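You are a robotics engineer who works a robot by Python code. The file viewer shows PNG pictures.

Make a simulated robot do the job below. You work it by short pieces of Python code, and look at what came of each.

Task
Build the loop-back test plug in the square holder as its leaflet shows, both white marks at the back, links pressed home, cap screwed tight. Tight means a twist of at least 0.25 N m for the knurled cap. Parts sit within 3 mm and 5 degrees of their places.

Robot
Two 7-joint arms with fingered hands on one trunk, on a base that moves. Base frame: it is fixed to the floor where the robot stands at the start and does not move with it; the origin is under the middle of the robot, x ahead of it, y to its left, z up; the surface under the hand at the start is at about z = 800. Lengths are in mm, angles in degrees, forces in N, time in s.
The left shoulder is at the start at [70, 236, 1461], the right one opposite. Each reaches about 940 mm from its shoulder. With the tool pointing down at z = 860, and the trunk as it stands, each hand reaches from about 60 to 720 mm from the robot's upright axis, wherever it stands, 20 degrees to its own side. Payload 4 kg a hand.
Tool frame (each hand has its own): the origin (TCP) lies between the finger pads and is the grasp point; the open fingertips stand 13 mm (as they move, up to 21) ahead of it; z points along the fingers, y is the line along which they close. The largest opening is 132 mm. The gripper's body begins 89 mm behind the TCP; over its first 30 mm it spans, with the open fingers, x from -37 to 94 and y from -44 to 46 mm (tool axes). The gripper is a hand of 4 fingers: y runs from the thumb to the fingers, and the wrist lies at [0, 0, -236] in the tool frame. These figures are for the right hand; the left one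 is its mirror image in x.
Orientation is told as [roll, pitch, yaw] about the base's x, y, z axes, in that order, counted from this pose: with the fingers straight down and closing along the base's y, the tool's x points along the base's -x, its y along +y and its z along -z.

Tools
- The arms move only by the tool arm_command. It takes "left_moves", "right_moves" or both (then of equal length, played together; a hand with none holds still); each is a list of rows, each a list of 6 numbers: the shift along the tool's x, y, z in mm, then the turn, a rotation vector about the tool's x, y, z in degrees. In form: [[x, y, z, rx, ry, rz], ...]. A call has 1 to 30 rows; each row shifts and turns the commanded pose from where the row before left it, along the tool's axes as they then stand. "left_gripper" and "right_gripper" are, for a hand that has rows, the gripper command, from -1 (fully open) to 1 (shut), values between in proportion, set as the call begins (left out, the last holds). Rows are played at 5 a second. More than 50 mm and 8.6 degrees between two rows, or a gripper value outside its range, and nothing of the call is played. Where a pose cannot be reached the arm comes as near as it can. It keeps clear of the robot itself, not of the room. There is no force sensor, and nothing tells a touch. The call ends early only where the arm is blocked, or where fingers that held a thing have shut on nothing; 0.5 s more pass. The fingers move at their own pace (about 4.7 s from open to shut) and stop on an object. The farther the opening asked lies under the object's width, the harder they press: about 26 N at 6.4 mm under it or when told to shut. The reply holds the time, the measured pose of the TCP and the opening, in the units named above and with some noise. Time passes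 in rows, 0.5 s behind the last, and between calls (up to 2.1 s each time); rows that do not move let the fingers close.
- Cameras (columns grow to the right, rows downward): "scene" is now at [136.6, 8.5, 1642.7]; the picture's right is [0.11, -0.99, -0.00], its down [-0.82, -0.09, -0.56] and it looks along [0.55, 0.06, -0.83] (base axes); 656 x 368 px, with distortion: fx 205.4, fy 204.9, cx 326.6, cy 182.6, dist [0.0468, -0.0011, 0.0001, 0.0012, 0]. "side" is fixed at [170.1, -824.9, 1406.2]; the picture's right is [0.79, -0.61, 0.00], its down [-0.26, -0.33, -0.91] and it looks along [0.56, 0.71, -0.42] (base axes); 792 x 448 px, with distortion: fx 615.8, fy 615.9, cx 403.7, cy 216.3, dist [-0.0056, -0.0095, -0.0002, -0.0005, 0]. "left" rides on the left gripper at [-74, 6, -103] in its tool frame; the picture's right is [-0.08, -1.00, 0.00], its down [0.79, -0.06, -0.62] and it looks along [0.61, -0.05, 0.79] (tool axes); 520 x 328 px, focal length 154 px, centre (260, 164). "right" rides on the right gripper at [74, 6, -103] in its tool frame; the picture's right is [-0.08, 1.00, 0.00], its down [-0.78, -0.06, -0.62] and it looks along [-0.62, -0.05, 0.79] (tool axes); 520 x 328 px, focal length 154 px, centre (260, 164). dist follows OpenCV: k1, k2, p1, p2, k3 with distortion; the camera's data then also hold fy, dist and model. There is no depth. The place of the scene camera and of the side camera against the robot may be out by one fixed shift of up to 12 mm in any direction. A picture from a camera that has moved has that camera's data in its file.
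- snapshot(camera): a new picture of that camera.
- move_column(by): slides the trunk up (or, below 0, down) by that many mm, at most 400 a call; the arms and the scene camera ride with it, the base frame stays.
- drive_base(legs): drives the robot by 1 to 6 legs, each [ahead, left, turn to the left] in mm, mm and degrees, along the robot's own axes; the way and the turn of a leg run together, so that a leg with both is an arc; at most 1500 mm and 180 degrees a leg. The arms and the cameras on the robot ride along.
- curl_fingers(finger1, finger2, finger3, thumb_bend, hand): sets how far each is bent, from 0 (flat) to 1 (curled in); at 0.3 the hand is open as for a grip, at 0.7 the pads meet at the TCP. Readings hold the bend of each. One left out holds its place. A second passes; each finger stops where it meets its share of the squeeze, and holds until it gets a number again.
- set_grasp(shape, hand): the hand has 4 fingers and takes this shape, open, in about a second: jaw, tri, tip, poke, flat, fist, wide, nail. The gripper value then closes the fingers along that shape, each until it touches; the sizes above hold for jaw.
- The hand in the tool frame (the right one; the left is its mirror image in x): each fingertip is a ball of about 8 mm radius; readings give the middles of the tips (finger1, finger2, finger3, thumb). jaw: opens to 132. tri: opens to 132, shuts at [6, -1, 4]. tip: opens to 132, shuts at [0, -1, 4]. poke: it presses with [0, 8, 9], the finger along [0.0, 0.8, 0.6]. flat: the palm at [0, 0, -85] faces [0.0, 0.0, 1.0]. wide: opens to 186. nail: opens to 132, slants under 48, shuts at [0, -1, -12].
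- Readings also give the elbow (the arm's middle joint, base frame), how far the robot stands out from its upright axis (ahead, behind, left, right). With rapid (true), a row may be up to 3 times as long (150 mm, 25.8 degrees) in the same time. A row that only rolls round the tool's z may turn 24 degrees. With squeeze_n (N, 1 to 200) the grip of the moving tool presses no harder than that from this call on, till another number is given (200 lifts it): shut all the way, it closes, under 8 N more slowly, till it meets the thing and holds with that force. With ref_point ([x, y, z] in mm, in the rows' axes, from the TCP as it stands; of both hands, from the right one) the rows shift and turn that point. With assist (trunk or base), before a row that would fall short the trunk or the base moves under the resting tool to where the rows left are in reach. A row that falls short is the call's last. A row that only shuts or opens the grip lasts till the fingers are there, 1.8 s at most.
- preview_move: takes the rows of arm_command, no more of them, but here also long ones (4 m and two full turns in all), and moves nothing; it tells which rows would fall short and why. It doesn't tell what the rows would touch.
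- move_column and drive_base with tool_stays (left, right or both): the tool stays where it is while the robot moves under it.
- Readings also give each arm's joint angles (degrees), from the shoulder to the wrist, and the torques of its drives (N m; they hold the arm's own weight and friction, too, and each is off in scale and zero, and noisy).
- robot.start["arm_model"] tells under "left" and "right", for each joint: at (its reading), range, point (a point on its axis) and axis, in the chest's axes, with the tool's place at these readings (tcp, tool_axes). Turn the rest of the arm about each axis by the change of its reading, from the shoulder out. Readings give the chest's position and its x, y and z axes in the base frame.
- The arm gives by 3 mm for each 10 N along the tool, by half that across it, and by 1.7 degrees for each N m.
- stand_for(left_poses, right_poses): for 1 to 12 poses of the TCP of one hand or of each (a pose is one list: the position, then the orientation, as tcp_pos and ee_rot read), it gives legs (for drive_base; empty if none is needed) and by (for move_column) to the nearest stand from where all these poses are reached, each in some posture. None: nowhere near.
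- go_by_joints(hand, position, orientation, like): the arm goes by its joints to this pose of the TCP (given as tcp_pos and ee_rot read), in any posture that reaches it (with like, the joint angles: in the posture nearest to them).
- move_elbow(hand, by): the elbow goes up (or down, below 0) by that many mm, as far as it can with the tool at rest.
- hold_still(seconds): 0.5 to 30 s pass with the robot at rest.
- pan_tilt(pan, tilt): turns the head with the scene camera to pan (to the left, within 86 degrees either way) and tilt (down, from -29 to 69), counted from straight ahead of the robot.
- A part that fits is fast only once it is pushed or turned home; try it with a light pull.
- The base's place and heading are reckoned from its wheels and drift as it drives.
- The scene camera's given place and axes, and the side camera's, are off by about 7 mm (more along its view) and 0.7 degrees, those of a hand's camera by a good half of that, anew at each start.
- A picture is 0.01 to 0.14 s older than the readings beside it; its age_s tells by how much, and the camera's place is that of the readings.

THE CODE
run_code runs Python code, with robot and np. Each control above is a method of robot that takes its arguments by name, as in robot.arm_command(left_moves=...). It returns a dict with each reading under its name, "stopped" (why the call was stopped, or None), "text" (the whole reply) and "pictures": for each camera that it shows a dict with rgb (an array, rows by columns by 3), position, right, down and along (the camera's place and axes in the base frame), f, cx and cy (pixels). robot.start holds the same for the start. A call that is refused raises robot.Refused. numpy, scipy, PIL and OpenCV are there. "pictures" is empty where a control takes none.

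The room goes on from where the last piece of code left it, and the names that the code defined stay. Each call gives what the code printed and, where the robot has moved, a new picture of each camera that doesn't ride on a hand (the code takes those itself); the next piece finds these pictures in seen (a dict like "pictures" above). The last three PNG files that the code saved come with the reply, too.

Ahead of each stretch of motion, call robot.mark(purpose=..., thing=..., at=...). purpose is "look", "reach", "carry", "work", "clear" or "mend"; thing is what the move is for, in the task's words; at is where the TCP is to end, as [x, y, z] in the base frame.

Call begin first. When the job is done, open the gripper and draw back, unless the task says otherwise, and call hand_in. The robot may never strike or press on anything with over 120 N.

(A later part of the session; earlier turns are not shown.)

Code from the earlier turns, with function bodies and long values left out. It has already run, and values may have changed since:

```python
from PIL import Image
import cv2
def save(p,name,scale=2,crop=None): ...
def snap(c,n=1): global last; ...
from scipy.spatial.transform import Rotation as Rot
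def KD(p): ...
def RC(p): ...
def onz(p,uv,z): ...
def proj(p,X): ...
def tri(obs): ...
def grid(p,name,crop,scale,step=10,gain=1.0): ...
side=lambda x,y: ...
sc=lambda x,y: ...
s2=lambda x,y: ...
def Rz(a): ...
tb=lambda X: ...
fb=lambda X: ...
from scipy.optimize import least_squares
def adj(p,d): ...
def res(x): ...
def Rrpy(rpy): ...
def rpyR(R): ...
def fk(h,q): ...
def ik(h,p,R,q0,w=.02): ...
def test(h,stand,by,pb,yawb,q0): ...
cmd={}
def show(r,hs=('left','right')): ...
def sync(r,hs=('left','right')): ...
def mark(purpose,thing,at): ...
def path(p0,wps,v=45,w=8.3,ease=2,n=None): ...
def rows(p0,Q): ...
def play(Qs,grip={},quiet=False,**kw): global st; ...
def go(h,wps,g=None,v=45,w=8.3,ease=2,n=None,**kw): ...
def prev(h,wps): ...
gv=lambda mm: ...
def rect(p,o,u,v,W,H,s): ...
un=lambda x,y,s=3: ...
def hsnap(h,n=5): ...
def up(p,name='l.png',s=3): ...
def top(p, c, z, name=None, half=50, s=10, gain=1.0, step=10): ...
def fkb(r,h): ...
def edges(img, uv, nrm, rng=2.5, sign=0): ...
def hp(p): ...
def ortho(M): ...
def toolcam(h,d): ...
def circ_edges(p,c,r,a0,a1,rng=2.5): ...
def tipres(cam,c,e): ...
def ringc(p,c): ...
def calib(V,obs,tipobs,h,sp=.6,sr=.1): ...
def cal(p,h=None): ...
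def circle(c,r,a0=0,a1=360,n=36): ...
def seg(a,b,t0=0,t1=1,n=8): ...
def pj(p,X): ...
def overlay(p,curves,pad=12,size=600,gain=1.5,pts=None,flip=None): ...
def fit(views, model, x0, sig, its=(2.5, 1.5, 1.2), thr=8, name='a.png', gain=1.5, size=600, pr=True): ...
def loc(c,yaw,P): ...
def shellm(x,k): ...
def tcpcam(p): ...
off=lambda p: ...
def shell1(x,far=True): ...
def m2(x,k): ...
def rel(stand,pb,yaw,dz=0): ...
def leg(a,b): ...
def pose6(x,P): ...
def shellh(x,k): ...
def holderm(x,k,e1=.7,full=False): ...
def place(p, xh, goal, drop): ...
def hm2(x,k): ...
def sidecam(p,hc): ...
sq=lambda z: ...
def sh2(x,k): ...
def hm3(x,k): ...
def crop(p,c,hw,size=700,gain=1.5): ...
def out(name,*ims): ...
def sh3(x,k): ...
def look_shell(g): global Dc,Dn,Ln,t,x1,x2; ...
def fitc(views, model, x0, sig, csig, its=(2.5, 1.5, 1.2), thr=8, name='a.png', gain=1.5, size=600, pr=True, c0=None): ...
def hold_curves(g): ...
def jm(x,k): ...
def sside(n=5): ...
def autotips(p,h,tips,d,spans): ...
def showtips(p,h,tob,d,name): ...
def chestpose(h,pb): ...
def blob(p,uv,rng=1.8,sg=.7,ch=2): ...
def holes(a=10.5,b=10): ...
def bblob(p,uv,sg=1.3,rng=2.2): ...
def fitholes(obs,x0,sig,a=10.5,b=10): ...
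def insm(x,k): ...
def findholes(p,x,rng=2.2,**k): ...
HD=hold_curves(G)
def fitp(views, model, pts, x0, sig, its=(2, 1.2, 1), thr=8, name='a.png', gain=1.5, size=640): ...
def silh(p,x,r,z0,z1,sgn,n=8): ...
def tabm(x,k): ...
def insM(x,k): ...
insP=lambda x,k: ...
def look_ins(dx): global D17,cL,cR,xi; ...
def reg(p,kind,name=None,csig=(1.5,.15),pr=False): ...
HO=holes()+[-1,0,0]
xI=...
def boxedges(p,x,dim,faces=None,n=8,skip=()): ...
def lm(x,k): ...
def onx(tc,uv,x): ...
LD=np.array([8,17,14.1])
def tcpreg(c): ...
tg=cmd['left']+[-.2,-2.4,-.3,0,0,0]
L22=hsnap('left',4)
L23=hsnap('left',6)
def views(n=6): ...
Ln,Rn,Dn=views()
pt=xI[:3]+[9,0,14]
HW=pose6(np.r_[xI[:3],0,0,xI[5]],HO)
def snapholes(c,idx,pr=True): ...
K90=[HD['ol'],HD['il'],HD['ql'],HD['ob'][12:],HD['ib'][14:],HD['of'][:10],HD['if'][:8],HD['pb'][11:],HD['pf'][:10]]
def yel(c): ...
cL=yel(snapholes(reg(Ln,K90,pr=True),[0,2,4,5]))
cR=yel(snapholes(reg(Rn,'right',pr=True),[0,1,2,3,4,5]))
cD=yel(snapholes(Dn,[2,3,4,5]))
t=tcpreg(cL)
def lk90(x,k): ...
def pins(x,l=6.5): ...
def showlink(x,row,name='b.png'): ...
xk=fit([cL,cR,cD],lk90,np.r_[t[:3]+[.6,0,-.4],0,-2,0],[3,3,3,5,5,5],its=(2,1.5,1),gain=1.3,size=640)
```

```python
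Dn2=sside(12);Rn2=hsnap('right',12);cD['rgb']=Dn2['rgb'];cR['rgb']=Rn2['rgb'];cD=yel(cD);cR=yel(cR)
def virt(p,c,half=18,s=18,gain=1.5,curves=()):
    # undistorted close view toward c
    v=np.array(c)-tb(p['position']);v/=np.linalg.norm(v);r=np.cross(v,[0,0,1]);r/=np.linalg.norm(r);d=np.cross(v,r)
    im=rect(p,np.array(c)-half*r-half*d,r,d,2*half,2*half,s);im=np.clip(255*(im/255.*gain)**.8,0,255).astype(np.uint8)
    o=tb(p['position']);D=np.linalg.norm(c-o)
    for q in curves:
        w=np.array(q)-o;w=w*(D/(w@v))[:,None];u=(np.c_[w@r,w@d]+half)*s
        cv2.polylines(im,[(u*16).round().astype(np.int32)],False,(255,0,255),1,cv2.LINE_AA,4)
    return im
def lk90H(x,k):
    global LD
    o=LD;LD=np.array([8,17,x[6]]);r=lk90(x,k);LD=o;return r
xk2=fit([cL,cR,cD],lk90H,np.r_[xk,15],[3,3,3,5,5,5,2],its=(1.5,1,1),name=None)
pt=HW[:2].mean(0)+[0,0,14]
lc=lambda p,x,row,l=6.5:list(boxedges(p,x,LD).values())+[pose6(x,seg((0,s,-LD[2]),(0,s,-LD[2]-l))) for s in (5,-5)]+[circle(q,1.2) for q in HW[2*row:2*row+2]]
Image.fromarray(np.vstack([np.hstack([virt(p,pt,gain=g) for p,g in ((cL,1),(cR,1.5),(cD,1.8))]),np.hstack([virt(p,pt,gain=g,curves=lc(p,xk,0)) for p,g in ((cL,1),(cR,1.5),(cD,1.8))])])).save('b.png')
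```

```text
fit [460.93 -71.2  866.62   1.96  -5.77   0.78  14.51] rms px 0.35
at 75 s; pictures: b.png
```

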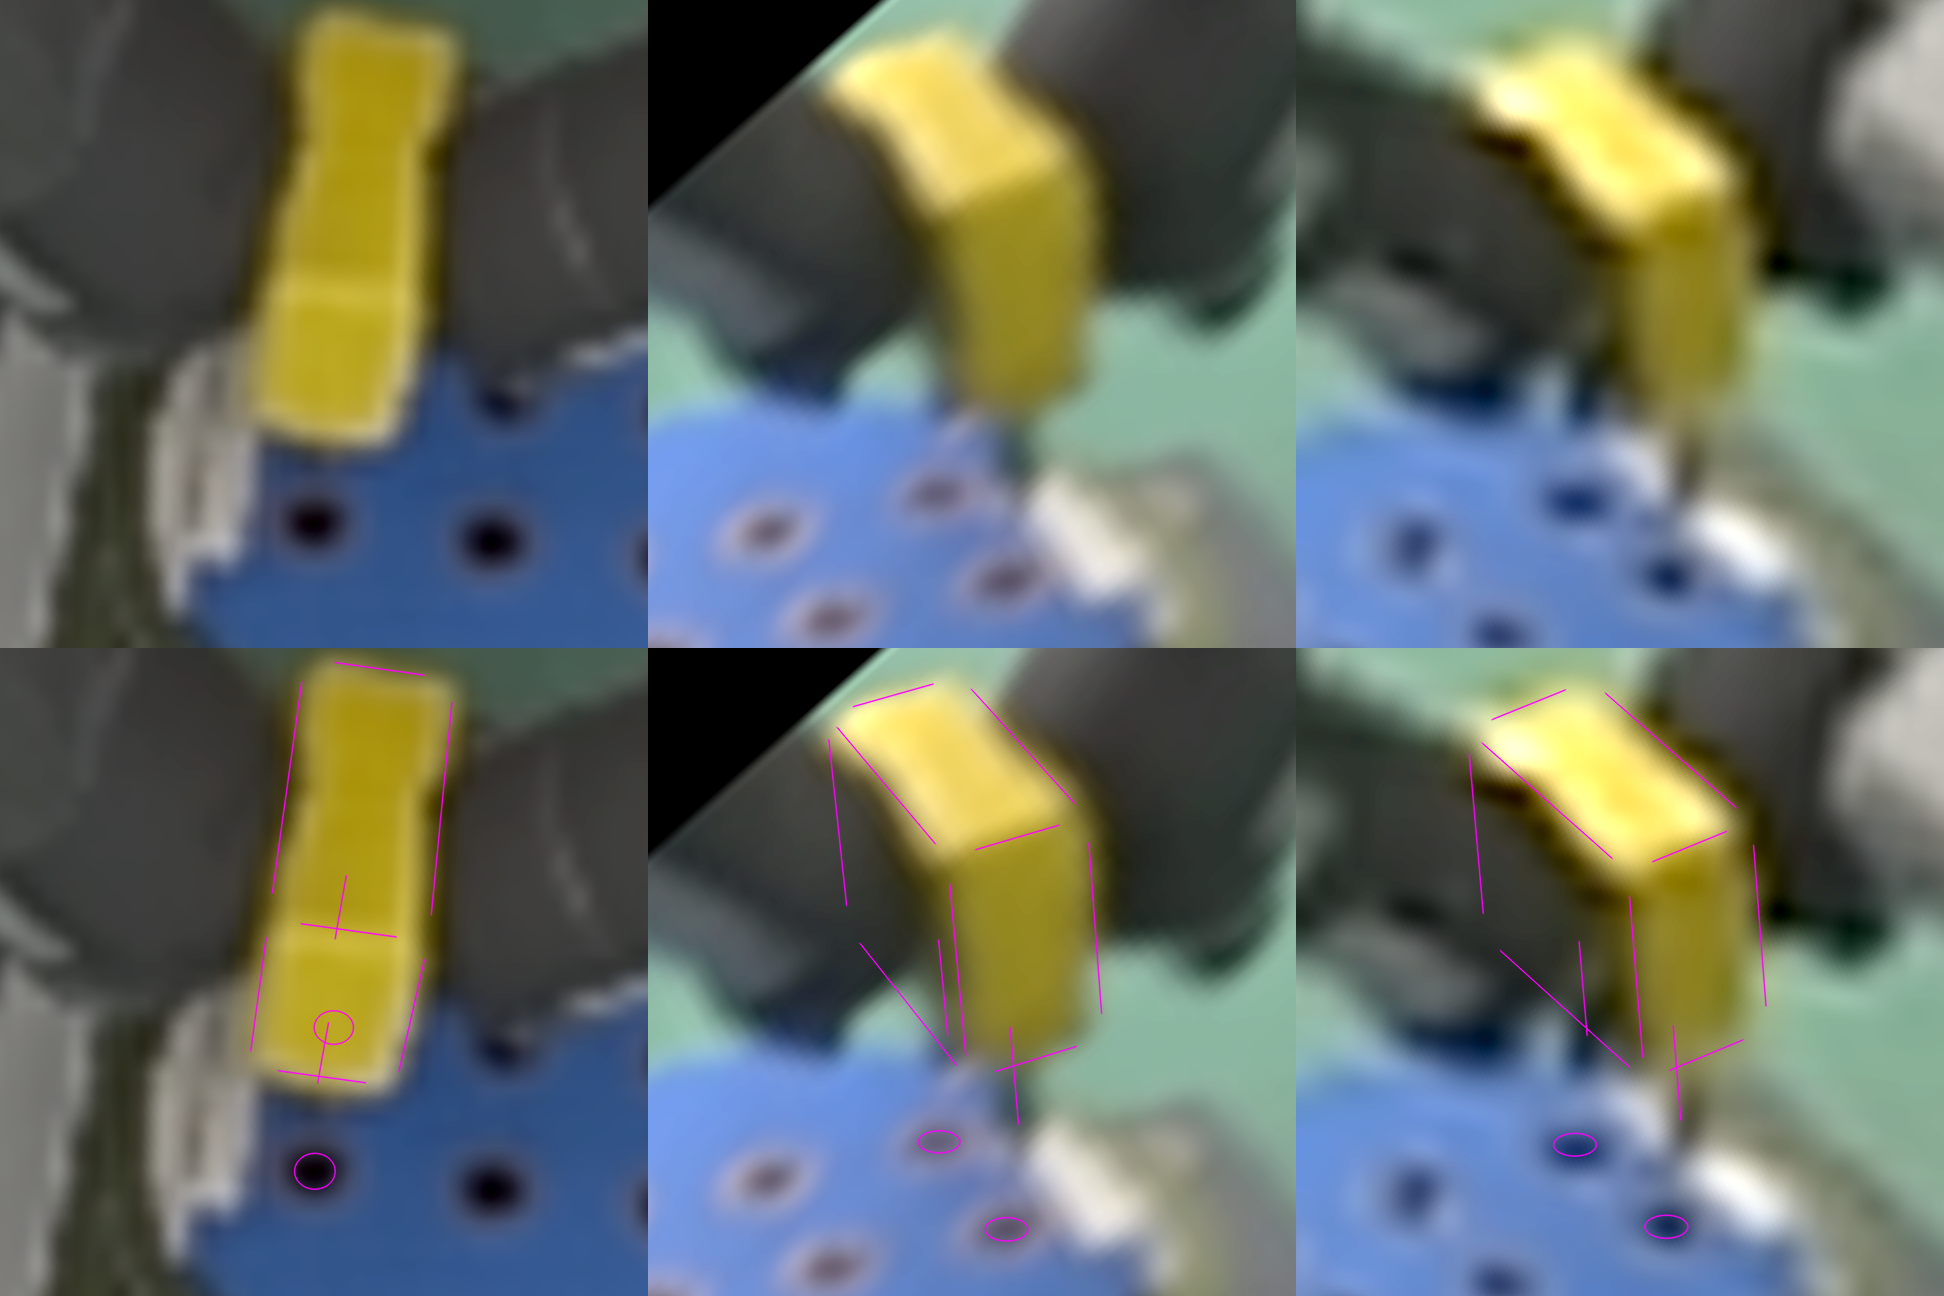

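```python
PL=8.5
def place2(t,c,xh,goal,drop,frac=1):
    Ro=Rot.from_euler('xyz',xh[3:6],degrees=True).as_matrix();dR=Rot.from_rotvec(frac*Rot.from_matrix(Rz(goal[3])@Ro.T).as_rotvec()).as_matrix()
    pt=xh[:3]+Ro@[0,0,-drop];nt=np.array(goal[:3])+dR@(t[:3]-pt)
    e=rpyR(dR@Rrpy(c[3:]));e[2]+=360*np.round((c[5]-e[2])/360)
    return np.r_[c[:3]+nt-t[:3],e]
def carry_pose(x,t0,t1):
    dR=Rrpy(t1[3:])@Rrpy(t0[3:]).T
    return np.r_[t1[:3]+dR@(x[:3]-t0[:3]),Rot.from_matrix(dR@Rot.from_euler('xyz',x[3:6],degrees=True).as_matrix()).as_euler('xyz',degrees=True)]
def look_link(row,model,K,hl,hr,sig=[1,1,1,1.5,1.5,1.5]):
    global cL,cR,cD,xk,t
    Ln,Rn,Dn=views(8)
    cL=yel(snapholes(reg(Ln,K),hl) if hl else reg(Ln,K));cR=yel(snapholes(reg(Rn,'right'),hr) if hr else reg(Rn,'right'));cD=dict(cD);cD['rgb']=Dn['rgb'];cD=yel(cD)
    t1=tcpreg(cL);print('tcp-cmd',t1-cmd['left']);xp=carry_pose(xk,t,t1);t=t1;print('carried',xp,'\n',pins(xp,PL)-HW[2*row:2*row+2])
    xk=fit([cL,cR,cD],model,xp,sig,its=(1.5,1.2,1),name=None)
    print(pins(xk,PL)-HW[2*row:2*row+2],'gap under link %.2f'%(xk[2]-LD[2]-HW[0,2]))
    pt=HW[2*row:2*row+2].mean(0)+[0,0,10];G_=((cL,1),(cR,1.5),(cD,1.8))
    Image.fromarray(np.vstack([np.hstack([virt(p,pt,s=15,gain=g) for p,g in G_]),np.hstack([virt(p,pt,s=15,gain=g,curves=lc(p,xk,row,PL)) for p,g in G_])])).save('b.png')
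tg=place2(t,cmd['left'],xk,np.r_[HW[:2].mean(0)+[0,0,1.5],xI[5]],LD[2]+PL,.85);print(tg)
go('left',[tg],v=3,w=2,ease=1)
look_link(0,lk90,K90,[2,4,5],[2,3,4,5])
```

```text
[465.05 -67.71 862.73   4.52   1.14  89.72]
t 76.2 stopped: None base [202.5, -208.5, 15.5] chest [209.6, -206.9, 1411.7]
left tcp(bench) [465.82 -67.83 860.6 ] [ 4.1  1.3 89.9] cmd [465.05 -67.71 862.73   4.52   1.14  89.72] gap 4.2 
   q [76.8, 32.0, -125.0, 115.9, -55.2, -23.4, -15.7] tau [14.23, 1.99, 4.4, 2.88, -0.11, 0.15, -0.03] elbow [ 500.  181. 1326.] 
   tips [[-23.5, 86.0, -0.5], [-0.1, 9.6, 4.7], [22.6, 77.7, 3.7], [0.4, -10.5, 2.7]] [0.16, 0.69, 0.26, 0.69]
  hole shift [0.15 0.06] n 3 rms 0.18
  hole shift [ 0.24 -0.15] n 4 rms 0.16
tcp-cmd [-0.99 -0.03 -1.16 -0.27 -0.04  0.2 ]
carried [463.72 -68.51 861.58   0.09  -1.12   0.76] 
 [[1.29 0.95 0.89]
 [1.4  0.95 0.87]]
fit [463.58 -68.75 861.23   0.96  -0.68  -0.57] rms px 0.30
[[1.1  1.04 0.62]
 [0.97 1.04 0.45]] gap under link 9.03
at 76 s; pictures: scene, side, b.png
```

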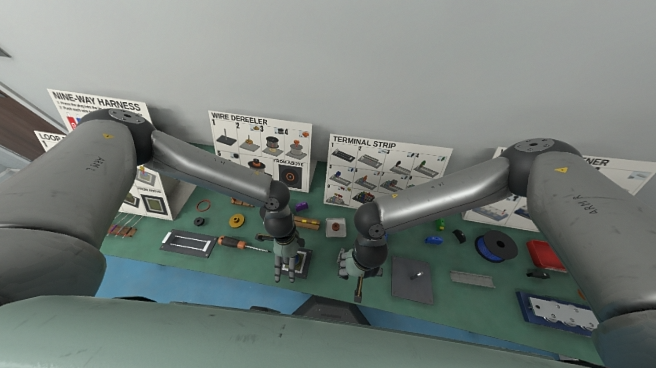

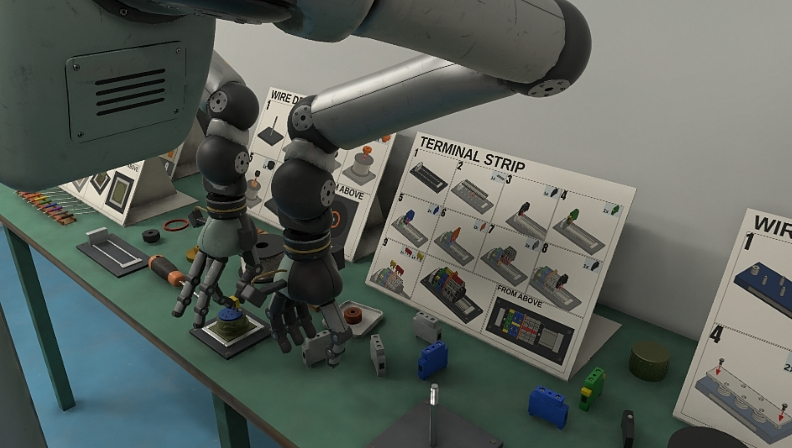

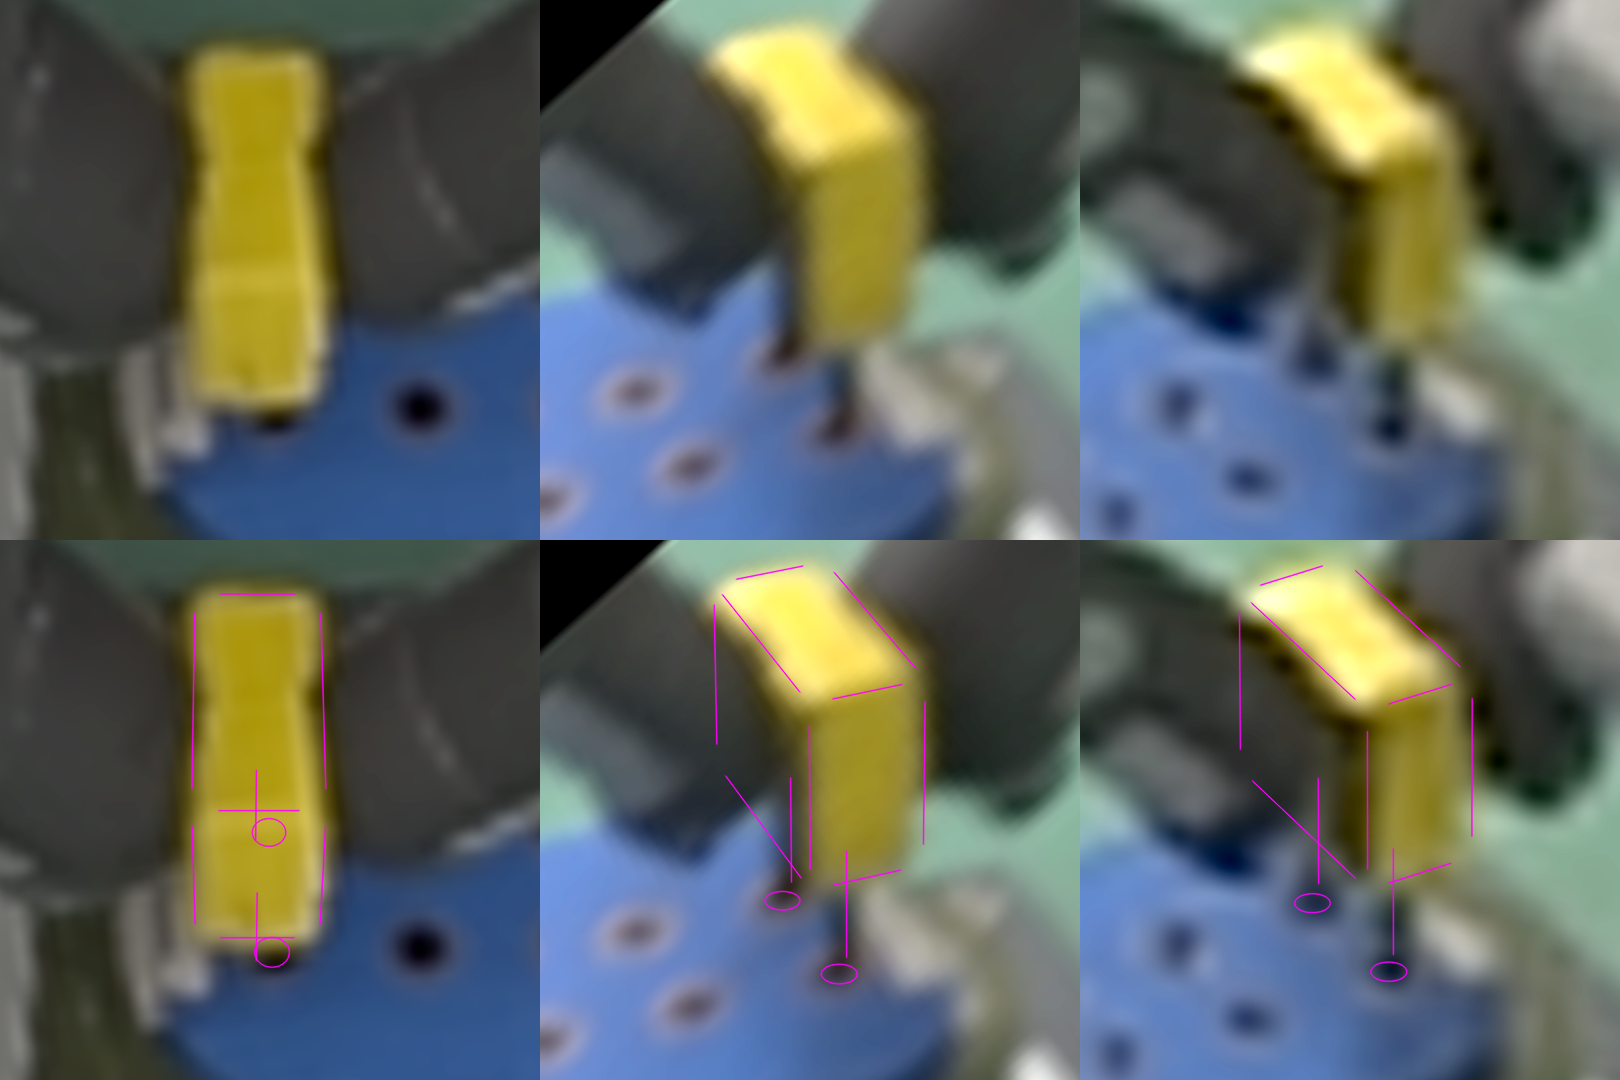

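```python
c=cmd['left'].copy()
play({'left':np.array([c+[-.6,-.5,.1,0,0,0],c+[-1.1,-.95,0,0,0,0]])})
look_link(0,lk90,K90,[2,4,5],[2,3,4,5])
```

```text
t 76.7 stopped: None base [202.5, -208.5, 15.5] chest [209.6, -207.0, 1411.7]
left tcp(bench) [464.35 -68.05 862.  ] [ 4.1  1.3 89.9] cmd [463.95 -68.66 862.73   4.52   1.14  89.72] gap 4.2 
   q [76.7, 31.9, -124.9, 116.0, -55.3, -23.5, -15.5] tau [13.71, 1.14, 4.42, 2.81, -0.1, 0.05, -0.01] elbow [ 497.  182. 1323.] 
   tips [[-23.4, 87.7, -0.4], [-0.1, 9.6, 4.7], [22.6, 77.7, 3.7], [0.4, -10.5, 2.7]] [0.16, 0.69, 0.26, 0.69]
  hole shift [0.11 0.1 ] n 3 rms 0.10
  hole shift [ 0.25 -0.15] n 4 rms 0.12
tcp-cmd [-0.82 -0.16 -0.99 -0.35 -0.05  0.18]
carried [462.64 -69.83 861.4    0.97  -0.77  -0.59] 
 [[ 0.2  -0.04  0.79]
 [ 0.07 -0.03  0.62]]
fit [462.68 -69.65 861.76   0.93  -0.7    0.09] rms px 0.28
[[0.15 0.13 1.15]
 [0.14 0.13 0.98]] gap under link 9.56
at 77 s; pictures: scene, side, b.png
```

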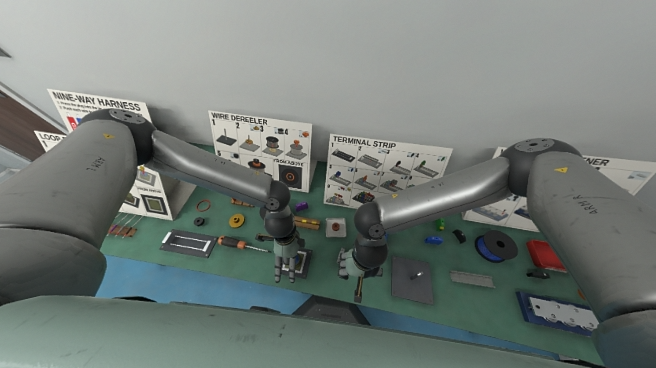

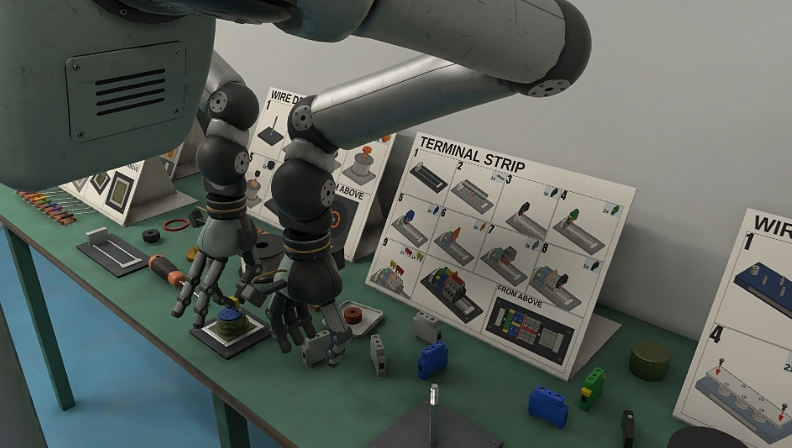

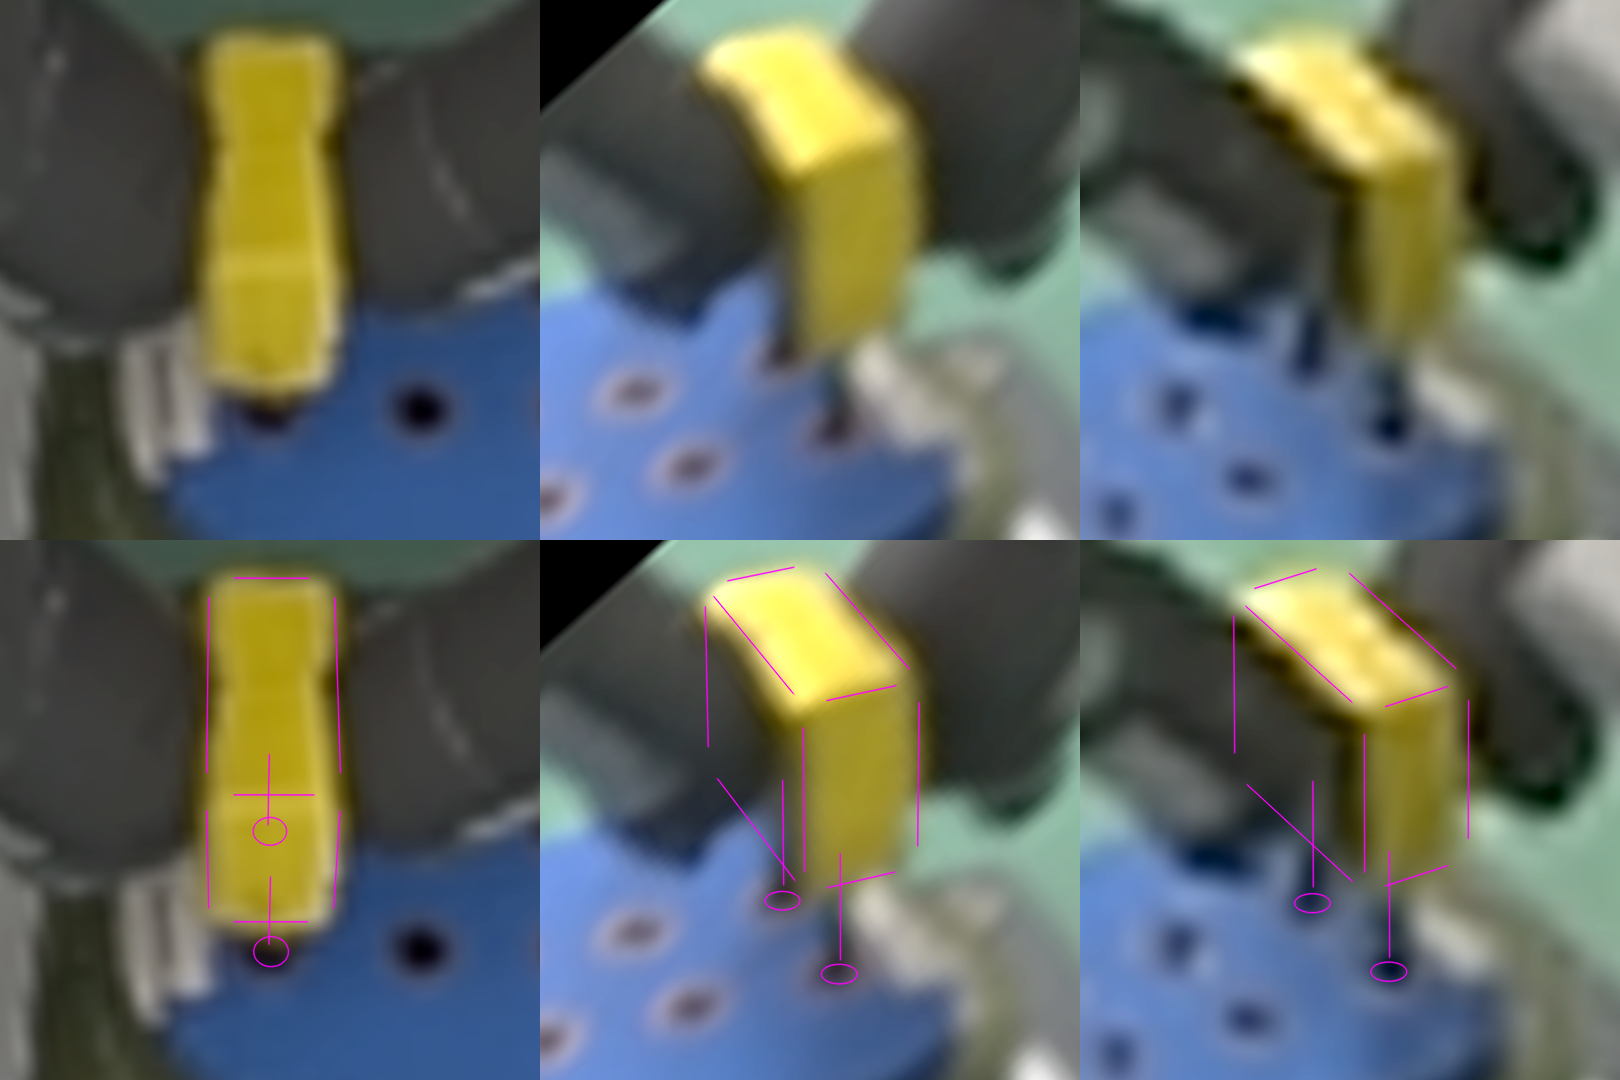

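```python
c=cmd['left'].copy()
mark('work','first link',c+[0,0,-10,0,0,0])
play({'left':np.array([c+[-.1,-.1,-z,0,0,0] for z in (1,2.2,3.5,5)])})
look_link(0,lk90,K90,[4,5],[3,4,5])
```

```text
t 78.0 stopped: None base [202.5, -208.5, 15.5] chest [209.6, -207.0, 1411.7]
left tcp(bench) [463.83 -69.68 855.8 ] [ 4.1  1.3 89.9] cmd [463.85 -68.76 857.73   4.52   1.14  89.72] gap 4.2 
   q [76.1, 31.6, -125.1, 115.3, -54.8, -23.8, -16.0] tau [13.89, 1.99, 4.45, 2.93, -0.07, 0.11, -0.01] elbow [ 495.  181. 1319.] 
   tips [[-23.4, 87.7, -0.4], [-0.1, 9.6, 4.7], [22.6, 77.7, 3.7], [0.4, -10.5, 2.7]] [0.16, 0.69, 0.26, 0.69]
  hole shift [ 0.24 -0.14] n 1 rms 0.00
  hole shift [ 0.47 -0.18] n 3 rms 0.08
tcp-cmd [-1.39 -0.4  -1.05 -0.28 -0.02  0.13]
carried [462.01 -69.98 856.71   0.9   -0.63   0.04] 
 [[-0.54 -0.21 -3.91]
 [-0.56 -0.21 -4.07]]
fit [462.01 -69.4  855.89  -4.01  -0.81   0.19] rms px 0.29
[[-0.48 -1.58 -5.11]
 [-0.48 -1.55 -4.41]] gap under link 3.68
at 78 s; pictures: scene, side, b.png
```

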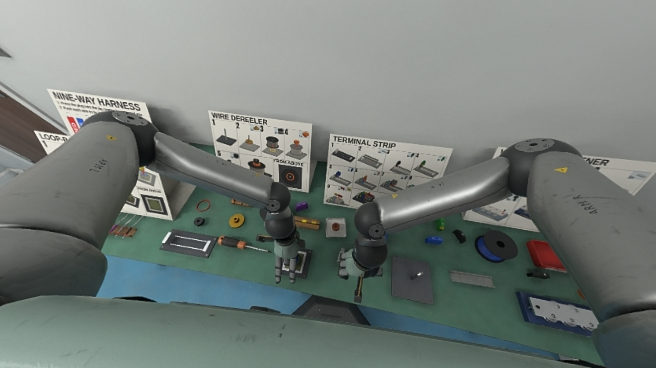

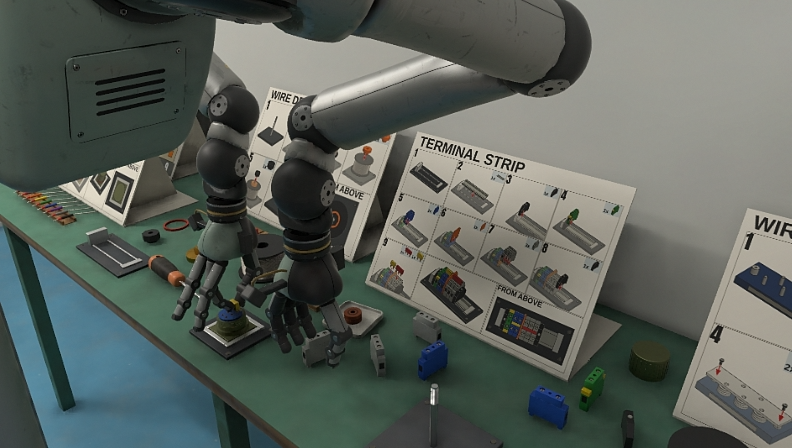

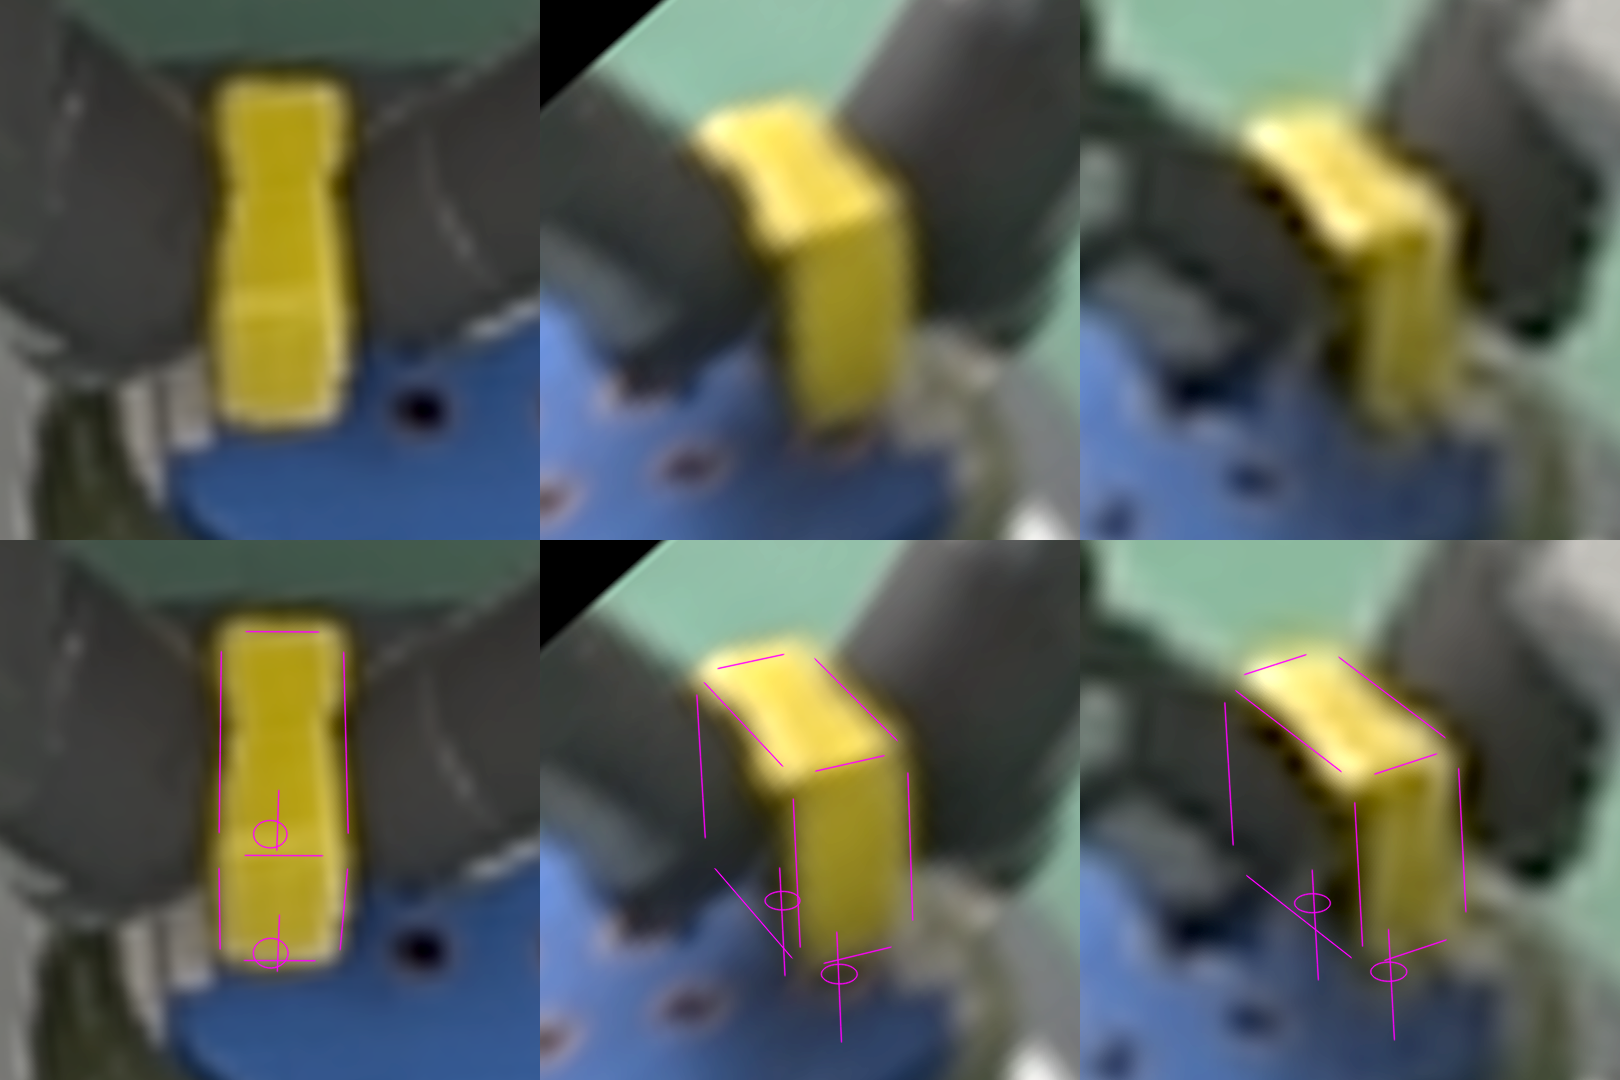

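```python
c=cmd['left'].copy()
play({'left':np.array([c+[.4,.3,-z,0,0,0] for z in (2,4,5.8,7.3,8.5)])})
look_link(0,lk90,K90,[],[5])
```

```text
t 79.1 stopped: None base [202.5, -208.4, 15.5] chest [209.0, -207.2, 1411.6]
left tcp(bench) [465.24 -69.24 852.1 ] [ 4.2  1.2 89.8] cmd [464.25 -68.46 849.23   4.52   1.14  89.72] gap 4.0 
   q [75.5, 31.4, -125.1, 114.4, -54.3, -23.8, -16.7] tau [10.08, 1.03, 2.55, 1.13, 0.37, 0.16, -0.05] elbow [ 496.  177. 1318.] 
   tips [[-23.4, 87.7, -0.4], [0.3, 9.2, 4.5], [22.6, 77.7, 3.7], [0.4, -10.5, 2.7]] [0.16, 0.7, 0.26, 0.69]
  hole shift [ 0.89 -0.45] n 1 rms 0.00
tcp-cmd [-1.38 -0.97  2.9  -0.23 -0.05  0.1 ]
carried [462.42 -69.67 851.33  -3.98  -0.76   0.15] 
 [[-0.09 -1.84 -9.66]
 [-0.09 -1.81 -8.96]]
fit [462.67 -69.52 852.4   -2.65   0.82  -0.57] rms px 0.29
[[-0.41 -1.15 -8.51]
 [-0.53 -1.14 -8.04]] gap under link 0.20
at 79 s; pictures: scene, side, b.png
```

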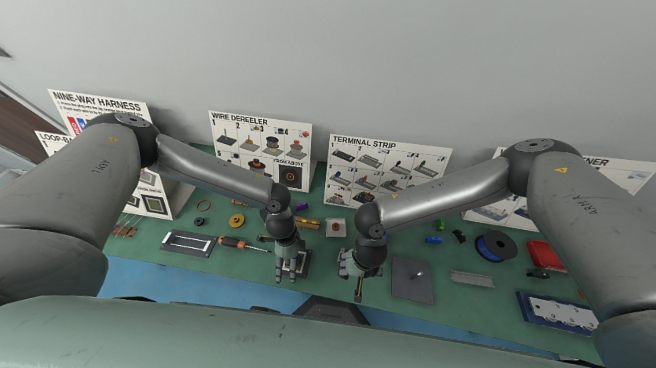

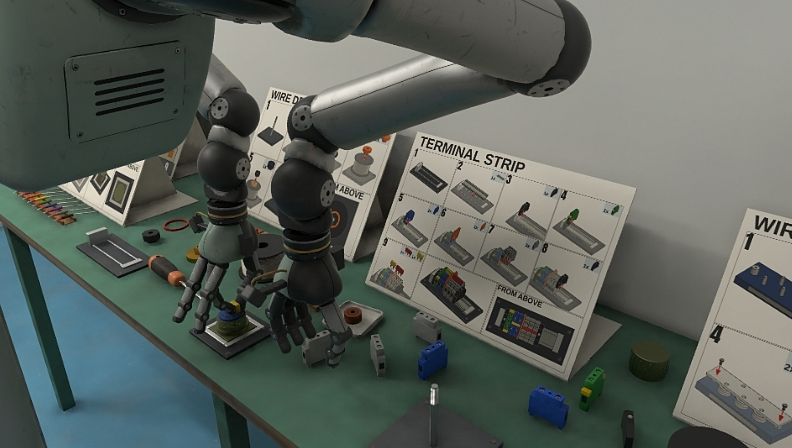

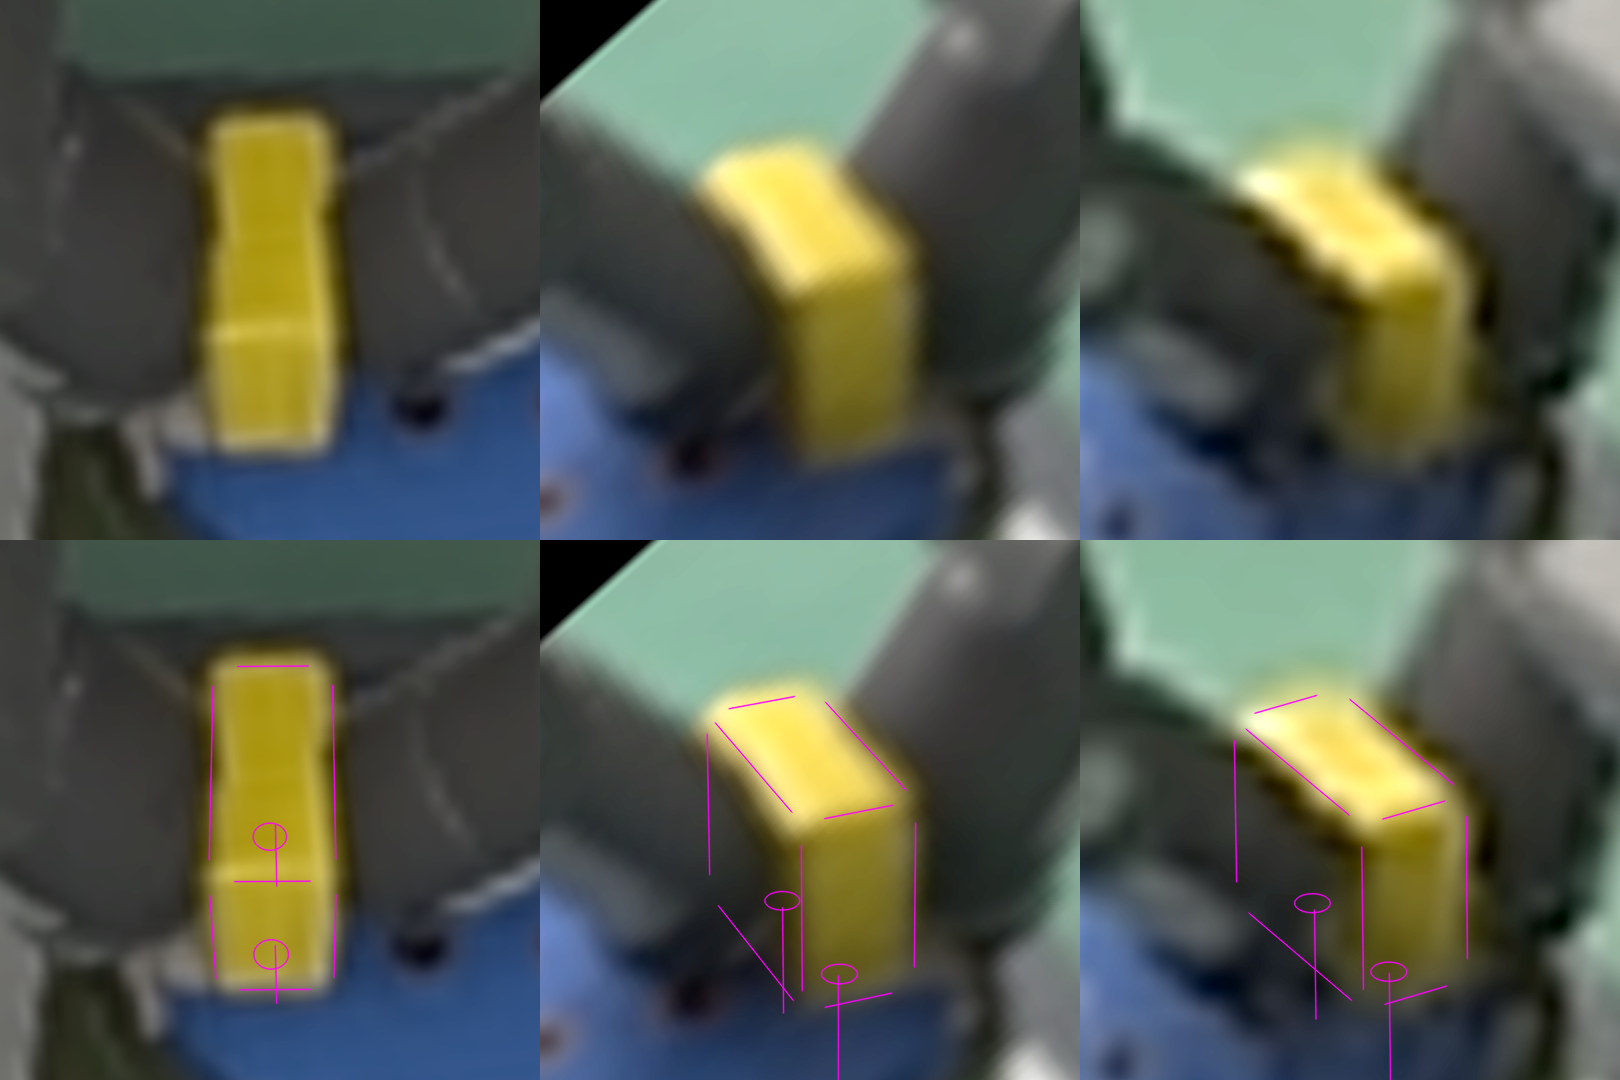

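```python
Rb,Db,Lb=cR,cD,cL
c=cmd['left'].copy()
play({'left':np.array([c+[0,0,z,0,0,0] for z in (3,5,7)])})
Ln,Rn,Dn=views(8)
cR=reg(Rn,'right');cD=dict(cD);cD['rgb']=Dn['rgb'];cL=reg(Ln,K90);print(tcpreg(cL)-cmd['left'])
pt=xI[:3]+[0,0,3]
Image.fromarray(np.vstack([np.hstack([virt(p,pt,half=30,s=9,gain=1.5) for p in ps]) for ps in ((Lb,Rb,Db),(cL,cR,cD))])).save('b.png')
```

```text
t 80.0 stopped: None base [202.5, -208.5, 15.5] chest [209.5, -207.3, 1411.1]
left tcp(bench) [464.01 -68.19 855.9 ] [ 4.2  1.2 89.9] cmd [464.25 -68.46 856.23   4.52   1.14  89.72] gap 4.0 
   q [75.8, 31.7, -125.0, 115.1, -54.7, -23.9, -16.2] tau [14.37, 2.31, 4.48, 2.94, -0.13, 0.02, 0.0] elbow [ 496.  180. 1317.] 
   tips [[-23.4, 87.7, -0.4], [-0.1, 8.5, 4.2], [22.6, 77.7, 3.7], [-0.6, -11.2, 2.5]] [0.16, 0.69, 0.26, 0.69]
[-2.29 -0.69 -0.88 -0.29 -0.05  0.13]
at 80 s; pictures: scene, side, b.png
```

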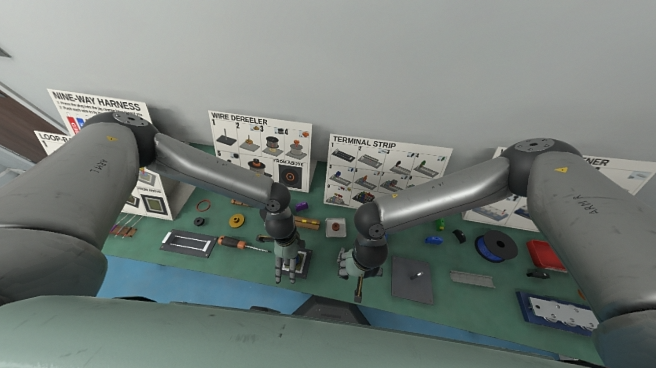

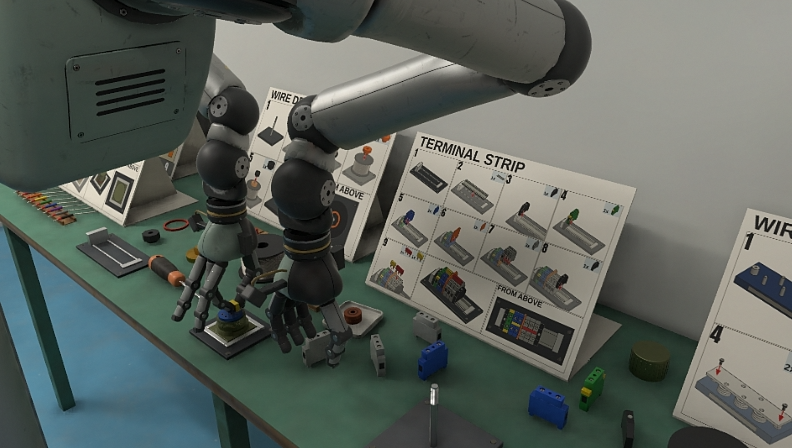

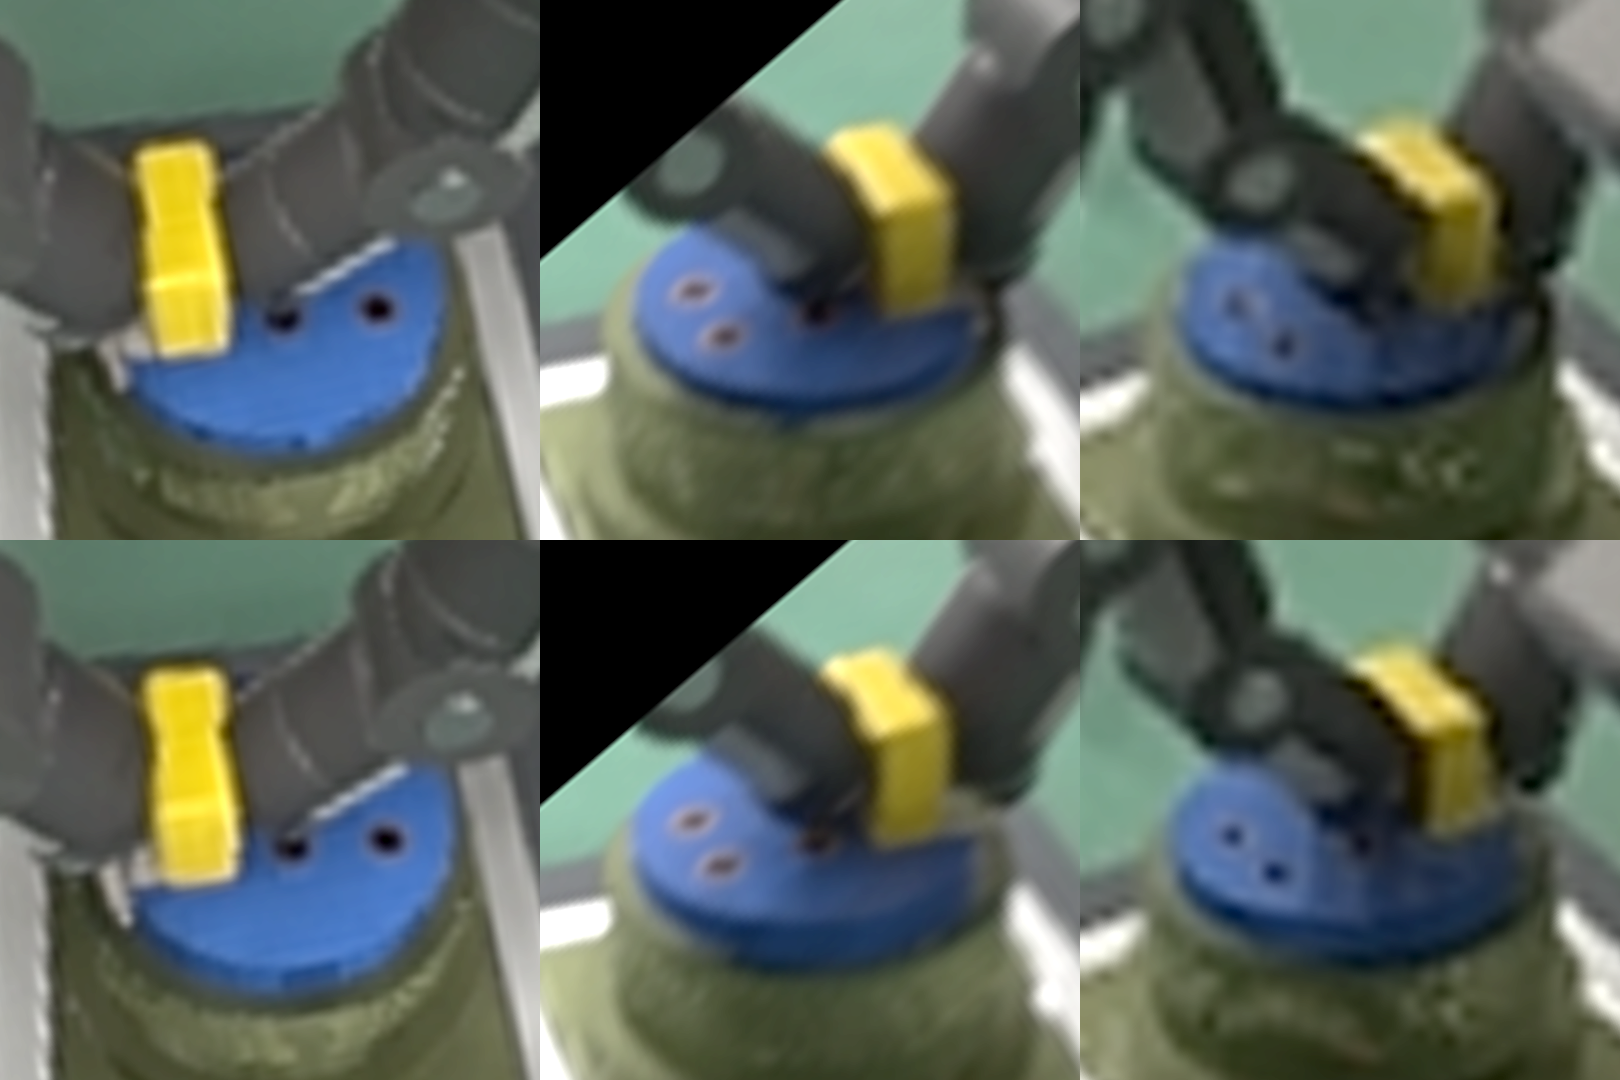

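```python
c=cmd['left'].copy()
play({'left':np.array([c+[.4,.2,-z,0,0,0] for z in (2,3.8)])},quiet=True)
mark('reach','second link',(602.4,-111,826))
c=cmd['left'].copy()
Q=np.r_[[c+[0,0,.6,0,0,0]]*2,path(c,[[466,-69,880,2,.5,95],(540,-88,888,138),(598,-108,875,176),(604,-111.5,855,180)],v=35,ease=1)]
play({'left':Q},{'left':gv(23)})
L24=hsnap('left',6);Rn=hsnap('right',6);Dn=sside(6);print(off(L24));up(L24)
cR=yel(reg(Rn,'right'));cD['rgb']=Dn['rgb']
out('b.png',crop(cal(L24),(602,-100,822),40,640,1.3),virt(cR,pt,half=32,s=10),virt(cD,pt,half=32,s=10))
```

```text
t 85.6 stopped: None base [202.5, -208.5, 15.5] chest [209.4, -206.8, 1411.5]
left tcp(bench) [ 606.   -110.77  854.6 ] [  -0.1    0.3 -179.8] cmd [ 604.  -111.5  855.     0.     0.   180. ] gap 23.6 
   q [71.3, 23.2, -109.1, 91.8, -63.6, -18.3, 63.2] tau [17.67, 1.21, 5.33, 1.86, 0.06, -0.08, -0.05] elbow [ 515.  130. 1294.] 
   tips [[-23.1, 100.6, -10.1], [-0.5, 19.7, 5.5], [22.8, 101.5, -11.9], [0.2, -21.3, 4.3]] [0.02, 0.63, 0.01, 0.63]
[ 0.21  0.29 -0.79  0.12  0.17  0.13]
at 86 s; pictures: scene, side, l.png, b.png
```

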